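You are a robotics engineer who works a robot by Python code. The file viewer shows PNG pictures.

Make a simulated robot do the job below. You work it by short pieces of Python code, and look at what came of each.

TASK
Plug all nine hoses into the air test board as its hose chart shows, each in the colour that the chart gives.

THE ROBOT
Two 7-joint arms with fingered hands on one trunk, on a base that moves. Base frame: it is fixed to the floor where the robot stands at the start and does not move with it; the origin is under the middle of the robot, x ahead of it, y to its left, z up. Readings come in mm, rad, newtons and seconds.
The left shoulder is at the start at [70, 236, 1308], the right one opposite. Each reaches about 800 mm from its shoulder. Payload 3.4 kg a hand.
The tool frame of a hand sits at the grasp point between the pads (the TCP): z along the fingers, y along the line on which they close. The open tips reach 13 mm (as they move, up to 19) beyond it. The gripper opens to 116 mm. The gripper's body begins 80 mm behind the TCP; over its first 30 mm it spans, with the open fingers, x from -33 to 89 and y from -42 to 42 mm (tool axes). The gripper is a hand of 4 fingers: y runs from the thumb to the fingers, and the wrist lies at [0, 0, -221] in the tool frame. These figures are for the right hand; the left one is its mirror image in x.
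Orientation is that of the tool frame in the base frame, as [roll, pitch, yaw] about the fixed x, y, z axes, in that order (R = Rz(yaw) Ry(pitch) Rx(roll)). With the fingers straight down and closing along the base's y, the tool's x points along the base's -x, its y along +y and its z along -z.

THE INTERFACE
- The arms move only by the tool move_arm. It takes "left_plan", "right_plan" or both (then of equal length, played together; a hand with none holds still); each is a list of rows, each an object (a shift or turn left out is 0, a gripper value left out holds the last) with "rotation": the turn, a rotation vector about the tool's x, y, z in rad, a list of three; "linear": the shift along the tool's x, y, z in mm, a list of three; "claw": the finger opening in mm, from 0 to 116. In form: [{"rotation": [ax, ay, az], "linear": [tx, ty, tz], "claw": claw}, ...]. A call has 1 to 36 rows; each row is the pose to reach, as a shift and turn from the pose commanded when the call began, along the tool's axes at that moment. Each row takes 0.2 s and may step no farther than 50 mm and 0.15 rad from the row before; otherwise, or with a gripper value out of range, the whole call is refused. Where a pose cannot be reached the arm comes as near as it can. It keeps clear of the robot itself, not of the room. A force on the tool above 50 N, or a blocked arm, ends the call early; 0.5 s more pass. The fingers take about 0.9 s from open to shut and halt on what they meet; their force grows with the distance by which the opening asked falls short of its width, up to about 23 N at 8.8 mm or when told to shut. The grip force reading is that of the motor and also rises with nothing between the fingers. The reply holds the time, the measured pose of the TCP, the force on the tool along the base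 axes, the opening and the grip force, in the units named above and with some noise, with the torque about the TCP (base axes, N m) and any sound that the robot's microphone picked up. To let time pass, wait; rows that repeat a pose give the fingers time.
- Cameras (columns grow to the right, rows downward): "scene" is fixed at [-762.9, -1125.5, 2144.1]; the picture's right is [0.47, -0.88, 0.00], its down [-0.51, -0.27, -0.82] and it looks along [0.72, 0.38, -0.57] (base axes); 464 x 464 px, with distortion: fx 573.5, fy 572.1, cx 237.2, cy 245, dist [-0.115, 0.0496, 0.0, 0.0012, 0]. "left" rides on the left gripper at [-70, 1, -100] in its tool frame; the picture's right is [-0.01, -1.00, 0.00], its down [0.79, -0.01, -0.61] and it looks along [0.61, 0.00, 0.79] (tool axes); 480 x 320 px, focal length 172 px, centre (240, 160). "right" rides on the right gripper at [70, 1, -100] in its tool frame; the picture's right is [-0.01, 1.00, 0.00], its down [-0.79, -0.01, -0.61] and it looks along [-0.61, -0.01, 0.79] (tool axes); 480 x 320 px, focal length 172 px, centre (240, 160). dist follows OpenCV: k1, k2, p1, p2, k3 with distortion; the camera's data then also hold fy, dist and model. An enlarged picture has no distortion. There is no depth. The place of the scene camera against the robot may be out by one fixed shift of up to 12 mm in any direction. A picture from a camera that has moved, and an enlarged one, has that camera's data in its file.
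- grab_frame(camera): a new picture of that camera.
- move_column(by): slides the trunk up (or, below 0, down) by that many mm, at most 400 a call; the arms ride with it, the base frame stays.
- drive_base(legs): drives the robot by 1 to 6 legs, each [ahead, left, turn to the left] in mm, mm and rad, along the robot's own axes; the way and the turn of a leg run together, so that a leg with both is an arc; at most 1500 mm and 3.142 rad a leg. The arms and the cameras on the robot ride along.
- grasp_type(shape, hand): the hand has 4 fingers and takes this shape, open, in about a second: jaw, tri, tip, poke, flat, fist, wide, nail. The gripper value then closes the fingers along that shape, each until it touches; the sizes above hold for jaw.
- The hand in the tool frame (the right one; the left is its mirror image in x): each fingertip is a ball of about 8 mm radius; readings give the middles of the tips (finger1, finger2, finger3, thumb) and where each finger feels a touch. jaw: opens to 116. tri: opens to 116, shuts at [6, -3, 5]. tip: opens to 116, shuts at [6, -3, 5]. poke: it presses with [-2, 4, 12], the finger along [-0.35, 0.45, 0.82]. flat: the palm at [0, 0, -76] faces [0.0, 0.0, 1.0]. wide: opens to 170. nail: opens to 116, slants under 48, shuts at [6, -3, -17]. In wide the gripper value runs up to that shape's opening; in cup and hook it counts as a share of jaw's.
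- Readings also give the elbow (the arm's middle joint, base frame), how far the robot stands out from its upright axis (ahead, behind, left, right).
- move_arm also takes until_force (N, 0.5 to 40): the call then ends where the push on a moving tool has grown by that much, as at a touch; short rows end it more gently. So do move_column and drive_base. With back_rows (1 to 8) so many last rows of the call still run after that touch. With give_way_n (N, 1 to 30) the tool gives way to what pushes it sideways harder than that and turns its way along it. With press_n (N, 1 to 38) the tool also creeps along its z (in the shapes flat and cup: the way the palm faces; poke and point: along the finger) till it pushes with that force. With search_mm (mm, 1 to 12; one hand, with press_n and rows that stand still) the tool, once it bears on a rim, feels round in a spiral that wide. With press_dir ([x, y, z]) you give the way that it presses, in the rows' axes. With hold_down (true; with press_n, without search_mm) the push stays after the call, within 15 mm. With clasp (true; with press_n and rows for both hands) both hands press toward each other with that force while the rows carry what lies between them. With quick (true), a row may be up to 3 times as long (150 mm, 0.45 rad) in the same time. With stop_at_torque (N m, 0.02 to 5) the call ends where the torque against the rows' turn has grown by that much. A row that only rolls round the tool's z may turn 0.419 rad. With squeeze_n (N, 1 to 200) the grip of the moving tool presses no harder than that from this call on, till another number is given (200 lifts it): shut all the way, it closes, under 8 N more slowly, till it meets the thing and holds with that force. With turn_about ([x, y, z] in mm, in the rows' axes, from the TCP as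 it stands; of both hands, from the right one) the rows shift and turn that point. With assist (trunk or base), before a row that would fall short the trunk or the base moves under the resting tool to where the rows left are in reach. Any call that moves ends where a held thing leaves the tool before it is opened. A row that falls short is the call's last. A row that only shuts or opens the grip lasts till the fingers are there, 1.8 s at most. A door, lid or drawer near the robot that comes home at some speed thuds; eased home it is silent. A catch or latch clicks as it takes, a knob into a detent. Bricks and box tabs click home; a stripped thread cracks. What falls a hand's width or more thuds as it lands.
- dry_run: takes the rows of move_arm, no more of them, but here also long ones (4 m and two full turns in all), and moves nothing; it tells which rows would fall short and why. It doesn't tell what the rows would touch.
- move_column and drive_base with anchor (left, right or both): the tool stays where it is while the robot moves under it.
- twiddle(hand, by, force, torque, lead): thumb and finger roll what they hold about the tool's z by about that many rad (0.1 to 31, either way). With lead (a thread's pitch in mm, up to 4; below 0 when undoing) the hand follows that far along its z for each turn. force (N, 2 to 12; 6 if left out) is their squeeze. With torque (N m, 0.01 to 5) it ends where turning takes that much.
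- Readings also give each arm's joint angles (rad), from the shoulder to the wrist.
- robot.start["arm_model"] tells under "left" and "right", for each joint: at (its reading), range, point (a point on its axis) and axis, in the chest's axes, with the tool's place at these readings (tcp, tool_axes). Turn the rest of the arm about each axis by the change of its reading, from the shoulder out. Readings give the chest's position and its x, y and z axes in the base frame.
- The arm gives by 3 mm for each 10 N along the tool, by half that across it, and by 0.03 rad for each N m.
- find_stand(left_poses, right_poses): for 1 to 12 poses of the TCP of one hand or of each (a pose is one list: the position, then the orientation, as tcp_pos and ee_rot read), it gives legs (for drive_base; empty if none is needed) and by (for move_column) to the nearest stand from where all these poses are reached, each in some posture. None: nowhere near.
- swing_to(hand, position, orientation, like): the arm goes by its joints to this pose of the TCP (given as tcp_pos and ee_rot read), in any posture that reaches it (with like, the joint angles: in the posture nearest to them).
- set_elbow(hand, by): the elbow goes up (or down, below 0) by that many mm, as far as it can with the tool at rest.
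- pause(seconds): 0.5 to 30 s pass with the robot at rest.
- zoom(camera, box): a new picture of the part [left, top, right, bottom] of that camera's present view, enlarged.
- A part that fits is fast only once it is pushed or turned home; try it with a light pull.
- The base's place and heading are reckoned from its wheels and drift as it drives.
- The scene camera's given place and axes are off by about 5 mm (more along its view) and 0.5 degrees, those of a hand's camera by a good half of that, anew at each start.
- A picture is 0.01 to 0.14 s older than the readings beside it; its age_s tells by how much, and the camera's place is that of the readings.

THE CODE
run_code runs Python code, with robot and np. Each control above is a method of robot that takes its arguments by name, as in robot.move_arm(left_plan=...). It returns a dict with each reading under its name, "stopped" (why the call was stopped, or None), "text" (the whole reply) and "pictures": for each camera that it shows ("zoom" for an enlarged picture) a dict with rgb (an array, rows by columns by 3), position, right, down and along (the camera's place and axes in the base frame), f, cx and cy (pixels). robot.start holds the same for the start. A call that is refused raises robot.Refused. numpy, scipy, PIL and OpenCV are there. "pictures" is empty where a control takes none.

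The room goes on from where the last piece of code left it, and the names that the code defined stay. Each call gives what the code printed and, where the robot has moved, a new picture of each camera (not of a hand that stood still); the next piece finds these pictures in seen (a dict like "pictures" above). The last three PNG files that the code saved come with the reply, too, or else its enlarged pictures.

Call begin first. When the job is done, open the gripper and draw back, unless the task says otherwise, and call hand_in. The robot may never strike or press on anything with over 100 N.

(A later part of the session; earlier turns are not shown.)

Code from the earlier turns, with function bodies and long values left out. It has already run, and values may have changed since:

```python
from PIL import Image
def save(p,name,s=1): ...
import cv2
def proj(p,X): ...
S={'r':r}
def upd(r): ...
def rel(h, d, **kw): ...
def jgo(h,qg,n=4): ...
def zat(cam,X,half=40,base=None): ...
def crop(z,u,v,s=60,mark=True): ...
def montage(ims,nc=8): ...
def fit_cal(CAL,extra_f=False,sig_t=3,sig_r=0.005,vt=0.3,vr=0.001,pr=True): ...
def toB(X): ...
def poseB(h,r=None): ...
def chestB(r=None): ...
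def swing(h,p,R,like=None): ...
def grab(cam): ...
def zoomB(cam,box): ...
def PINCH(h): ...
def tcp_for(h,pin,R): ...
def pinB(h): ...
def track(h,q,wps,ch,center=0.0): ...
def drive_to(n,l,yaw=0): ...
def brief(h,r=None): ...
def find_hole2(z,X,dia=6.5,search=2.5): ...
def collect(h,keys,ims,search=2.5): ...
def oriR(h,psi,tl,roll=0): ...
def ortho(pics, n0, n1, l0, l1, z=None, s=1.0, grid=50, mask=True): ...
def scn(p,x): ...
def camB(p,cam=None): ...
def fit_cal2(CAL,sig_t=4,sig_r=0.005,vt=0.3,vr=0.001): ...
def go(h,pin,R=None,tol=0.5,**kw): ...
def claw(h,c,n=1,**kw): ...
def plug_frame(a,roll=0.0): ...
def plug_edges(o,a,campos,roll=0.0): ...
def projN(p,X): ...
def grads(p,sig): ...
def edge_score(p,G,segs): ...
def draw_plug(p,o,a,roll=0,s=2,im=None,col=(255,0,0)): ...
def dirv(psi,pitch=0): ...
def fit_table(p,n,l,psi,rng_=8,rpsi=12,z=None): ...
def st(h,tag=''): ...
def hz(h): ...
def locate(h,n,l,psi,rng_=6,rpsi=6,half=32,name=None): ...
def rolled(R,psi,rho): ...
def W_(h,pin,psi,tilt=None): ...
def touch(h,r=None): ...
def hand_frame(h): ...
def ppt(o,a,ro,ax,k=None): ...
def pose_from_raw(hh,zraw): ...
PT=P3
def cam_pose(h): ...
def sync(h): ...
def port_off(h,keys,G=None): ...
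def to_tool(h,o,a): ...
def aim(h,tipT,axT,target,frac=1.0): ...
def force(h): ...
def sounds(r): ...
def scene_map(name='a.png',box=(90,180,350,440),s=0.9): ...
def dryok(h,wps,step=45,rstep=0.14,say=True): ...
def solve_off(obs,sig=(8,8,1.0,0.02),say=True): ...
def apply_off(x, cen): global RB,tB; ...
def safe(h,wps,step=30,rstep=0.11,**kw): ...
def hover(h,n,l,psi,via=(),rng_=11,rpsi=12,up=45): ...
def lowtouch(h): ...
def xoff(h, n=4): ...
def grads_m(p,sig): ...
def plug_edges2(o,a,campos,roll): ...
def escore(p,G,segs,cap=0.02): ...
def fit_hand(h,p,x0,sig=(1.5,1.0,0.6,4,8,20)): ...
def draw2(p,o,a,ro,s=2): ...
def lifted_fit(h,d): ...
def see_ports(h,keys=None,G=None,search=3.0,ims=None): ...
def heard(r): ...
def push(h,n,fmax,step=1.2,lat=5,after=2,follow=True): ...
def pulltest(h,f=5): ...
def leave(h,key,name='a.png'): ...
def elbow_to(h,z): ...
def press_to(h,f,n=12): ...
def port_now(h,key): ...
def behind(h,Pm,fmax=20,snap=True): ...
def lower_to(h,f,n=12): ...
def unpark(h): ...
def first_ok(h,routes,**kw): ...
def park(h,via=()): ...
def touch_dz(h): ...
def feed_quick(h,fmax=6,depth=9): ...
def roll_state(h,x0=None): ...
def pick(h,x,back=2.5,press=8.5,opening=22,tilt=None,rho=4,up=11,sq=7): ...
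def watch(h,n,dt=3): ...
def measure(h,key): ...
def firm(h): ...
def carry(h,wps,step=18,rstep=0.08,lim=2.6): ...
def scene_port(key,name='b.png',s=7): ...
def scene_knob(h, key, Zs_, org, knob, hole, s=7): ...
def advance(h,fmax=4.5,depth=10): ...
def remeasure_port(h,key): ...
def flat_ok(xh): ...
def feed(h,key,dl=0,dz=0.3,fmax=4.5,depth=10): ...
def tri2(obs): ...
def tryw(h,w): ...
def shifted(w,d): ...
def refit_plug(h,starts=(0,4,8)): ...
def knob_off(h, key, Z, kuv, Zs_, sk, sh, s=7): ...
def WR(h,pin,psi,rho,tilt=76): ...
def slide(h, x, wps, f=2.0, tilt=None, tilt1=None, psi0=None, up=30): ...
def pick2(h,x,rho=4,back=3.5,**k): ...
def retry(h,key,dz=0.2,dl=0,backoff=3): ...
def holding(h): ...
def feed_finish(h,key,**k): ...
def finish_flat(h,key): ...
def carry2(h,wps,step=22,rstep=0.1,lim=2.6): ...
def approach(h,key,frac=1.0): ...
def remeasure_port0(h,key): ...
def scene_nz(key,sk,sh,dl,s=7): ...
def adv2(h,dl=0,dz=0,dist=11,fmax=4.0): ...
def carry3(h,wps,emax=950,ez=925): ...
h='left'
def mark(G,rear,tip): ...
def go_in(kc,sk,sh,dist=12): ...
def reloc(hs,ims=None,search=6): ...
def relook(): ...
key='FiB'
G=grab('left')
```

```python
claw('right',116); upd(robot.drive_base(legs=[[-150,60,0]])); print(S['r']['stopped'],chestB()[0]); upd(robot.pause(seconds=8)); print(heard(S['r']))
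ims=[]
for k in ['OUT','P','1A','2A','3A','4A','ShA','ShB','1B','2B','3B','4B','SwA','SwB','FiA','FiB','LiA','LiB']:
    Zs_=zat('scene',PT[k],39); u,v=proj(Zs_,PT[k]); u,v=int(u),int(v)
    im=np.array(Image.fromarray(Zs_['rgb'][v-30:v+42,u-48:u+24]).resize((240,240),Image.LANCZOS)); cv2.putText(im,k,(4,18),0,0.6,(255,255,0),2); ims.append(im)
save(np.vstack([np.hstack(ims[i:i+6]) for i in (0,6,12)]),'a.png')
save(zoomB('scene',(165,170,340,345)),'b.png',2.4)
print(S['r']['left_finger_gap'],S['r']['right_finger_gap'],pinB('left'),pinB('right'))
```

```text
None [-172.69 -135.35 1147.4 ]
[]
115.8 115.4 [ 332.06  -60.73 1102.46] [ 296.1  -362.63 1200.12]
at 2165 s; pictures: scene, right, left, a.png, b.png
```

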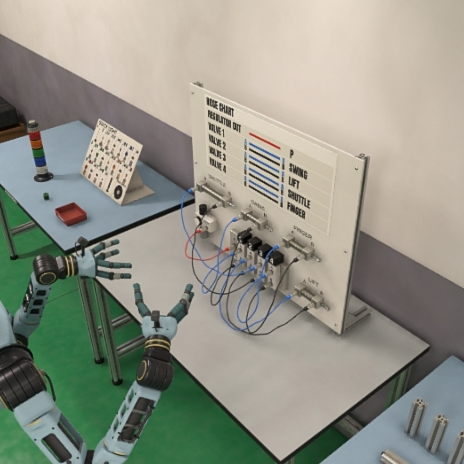

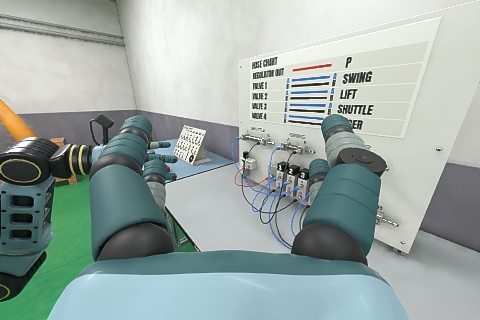

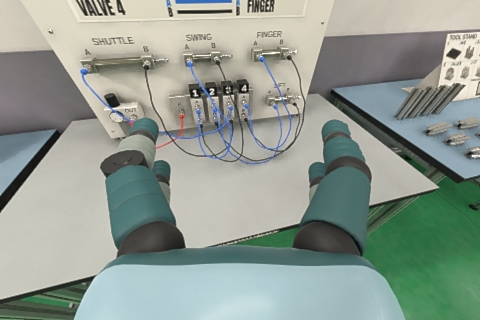

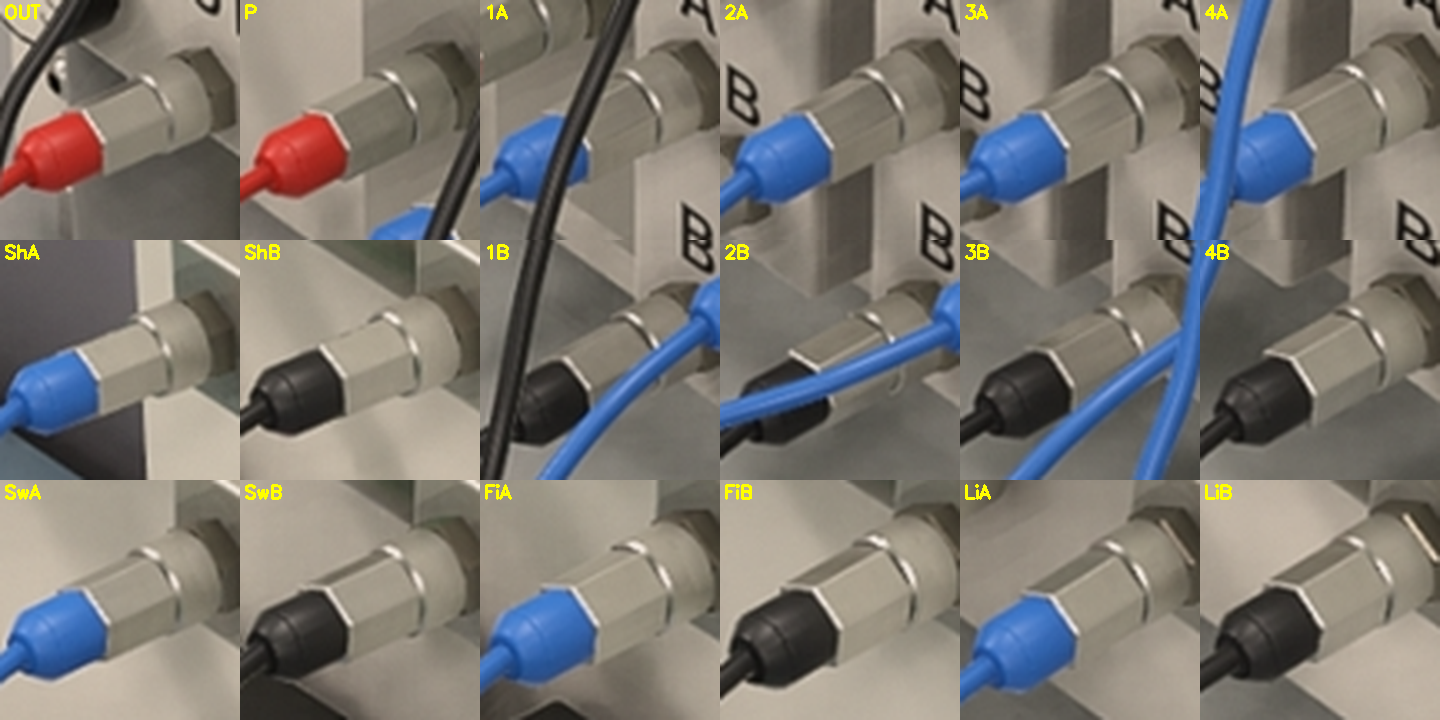

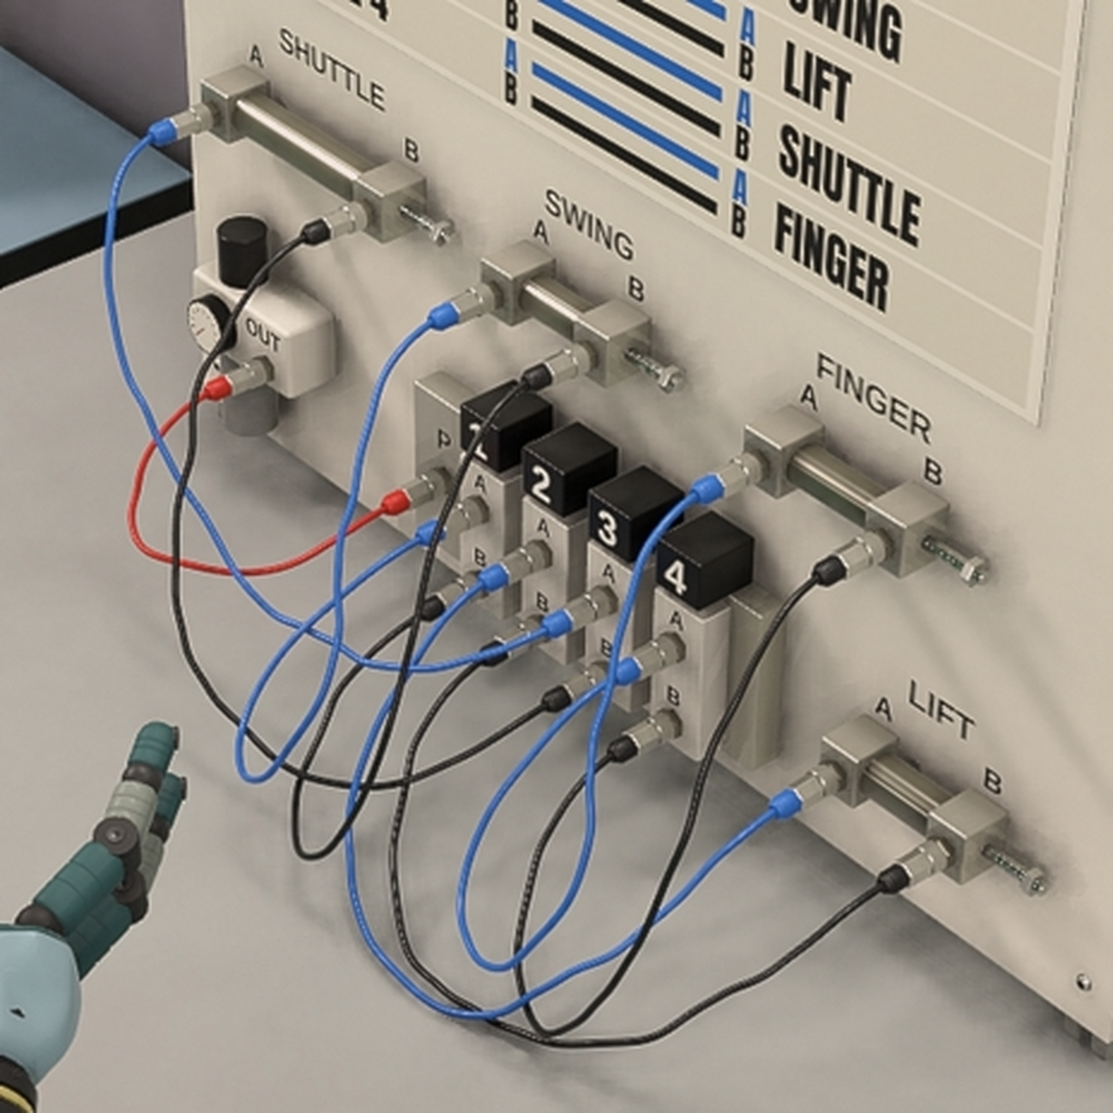

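```python
r = robot.pause(seconds=0.5)
print(r["text"][:1500])
from PIL import Image
for c in ["scene","left","right"]:
    p = robot.grab_frame(camera=c)["pictures"][c]
    im = Image.fromarray(np.asarray(p["rgb"]).astype("uint8"))
    im = im.resize((im.width*2, im.height*2), Image.LANCZOS)
    im.save(f"final_{c}.png")
```

```text
t: 2165.9
left_tcp_pos: [289.7, -185.4, 1121.9]
left_ee_rot: [3.123, 1.431, 2.444]
left_ft_force: [-0.7, -0.4, 0.4]
left_mean force: [-0.19, -0.2, -0.18]
left_ft_torque: [-0.07, 0.04, -0.03]
left_finger_gap: 115.8
left_gripper_force: 0.1
left_shape: jaw
left_fingertips: [[-19.5, 66.2, 4.6], [19.3, 66.5, 5.0], [18.8, -66.0, 5.1], [-19.1, -65.5, 4.9]]
left_joint angles: [0.271, 0.023, -0.459, 2.478, -0.192, -1.314, 1.785]
left_elbow: [49.1, 93.5, 891.4]
right_tcp_pos: [122.0, -449.3, 1216.8]
right_ee_rot: [0.0, -1.257, -2.712]
right_ft_force: [0.0, -0.2, 0.4]
right_mean force: [-0.15, -0.26, 0.07]
right_ft_torque: [-0.02, -0.03, -0.01]
right_finger_gap: 115.4
right_gripper_force: 0.1
right_shape: jaw
right_fingertips: [[19.4, 65.1, 5.5], [-18.4, 65.9, 5.3], [-19.4, -65.9, 4.6], [19.7, -66.4, 3.8]]
right_joint angles: [0.133, 0.518, 0.429, 2.243, 1.841, -0.883, 0.941]
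right_elbow: [-251.5, -439.4, 923.1]
trunk travel left (down, up): [-655.0, 285.0]
robot x, y, heading: [-201.5, -39.2, -0.448]
stands out: [537.0, 263.0, 296.0, 457.0]
chest position: [-198.4, -41.0, 1147.4]
chest axes: [[0.9019, -0.432, -0.0018], [0.432, 0.9019, 0.0009], [0.0012, -0.0016, 1.0]]
at 2166 s; pictures: scene, final_scene.png, final_left.png, final_right.png
```

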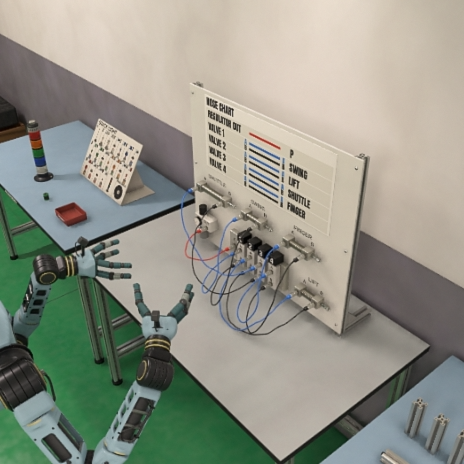

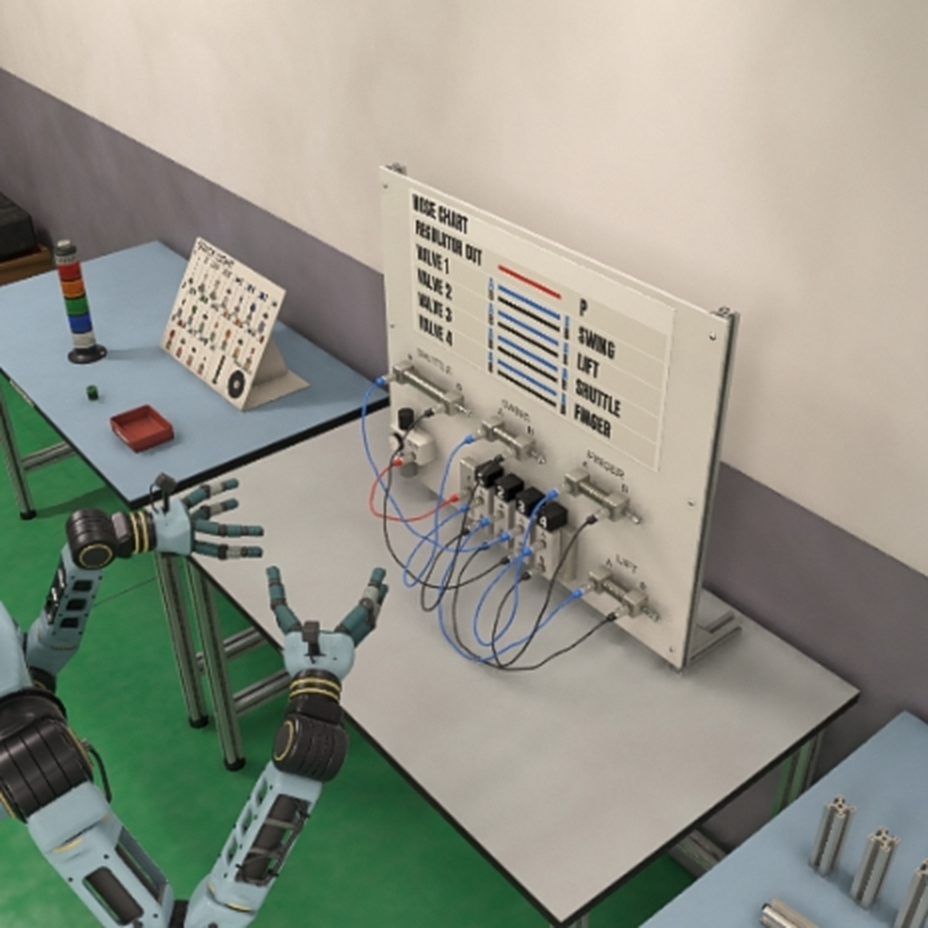

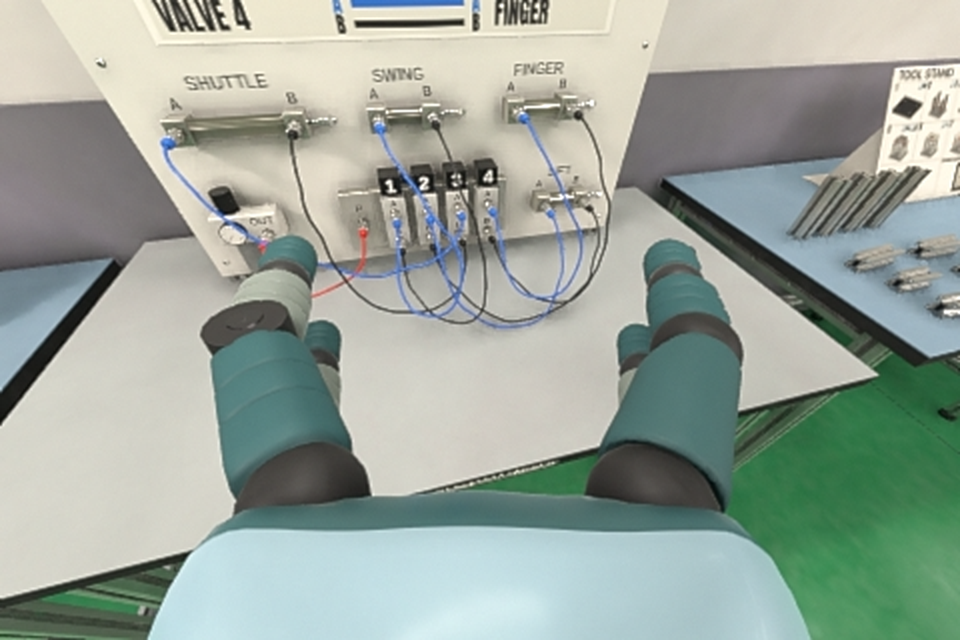

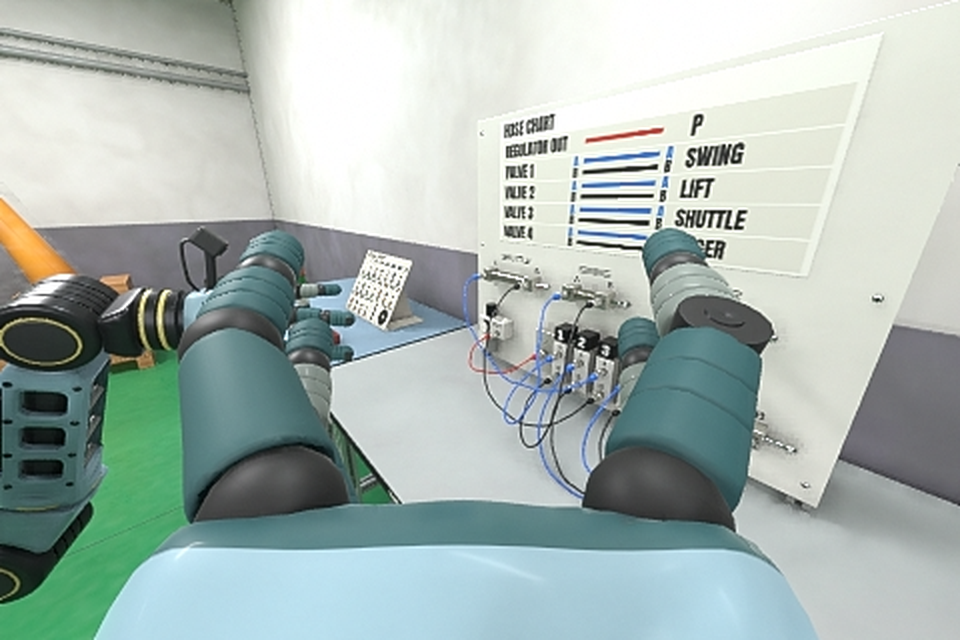

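Request:
hand_in()

```text
Handed in.
```

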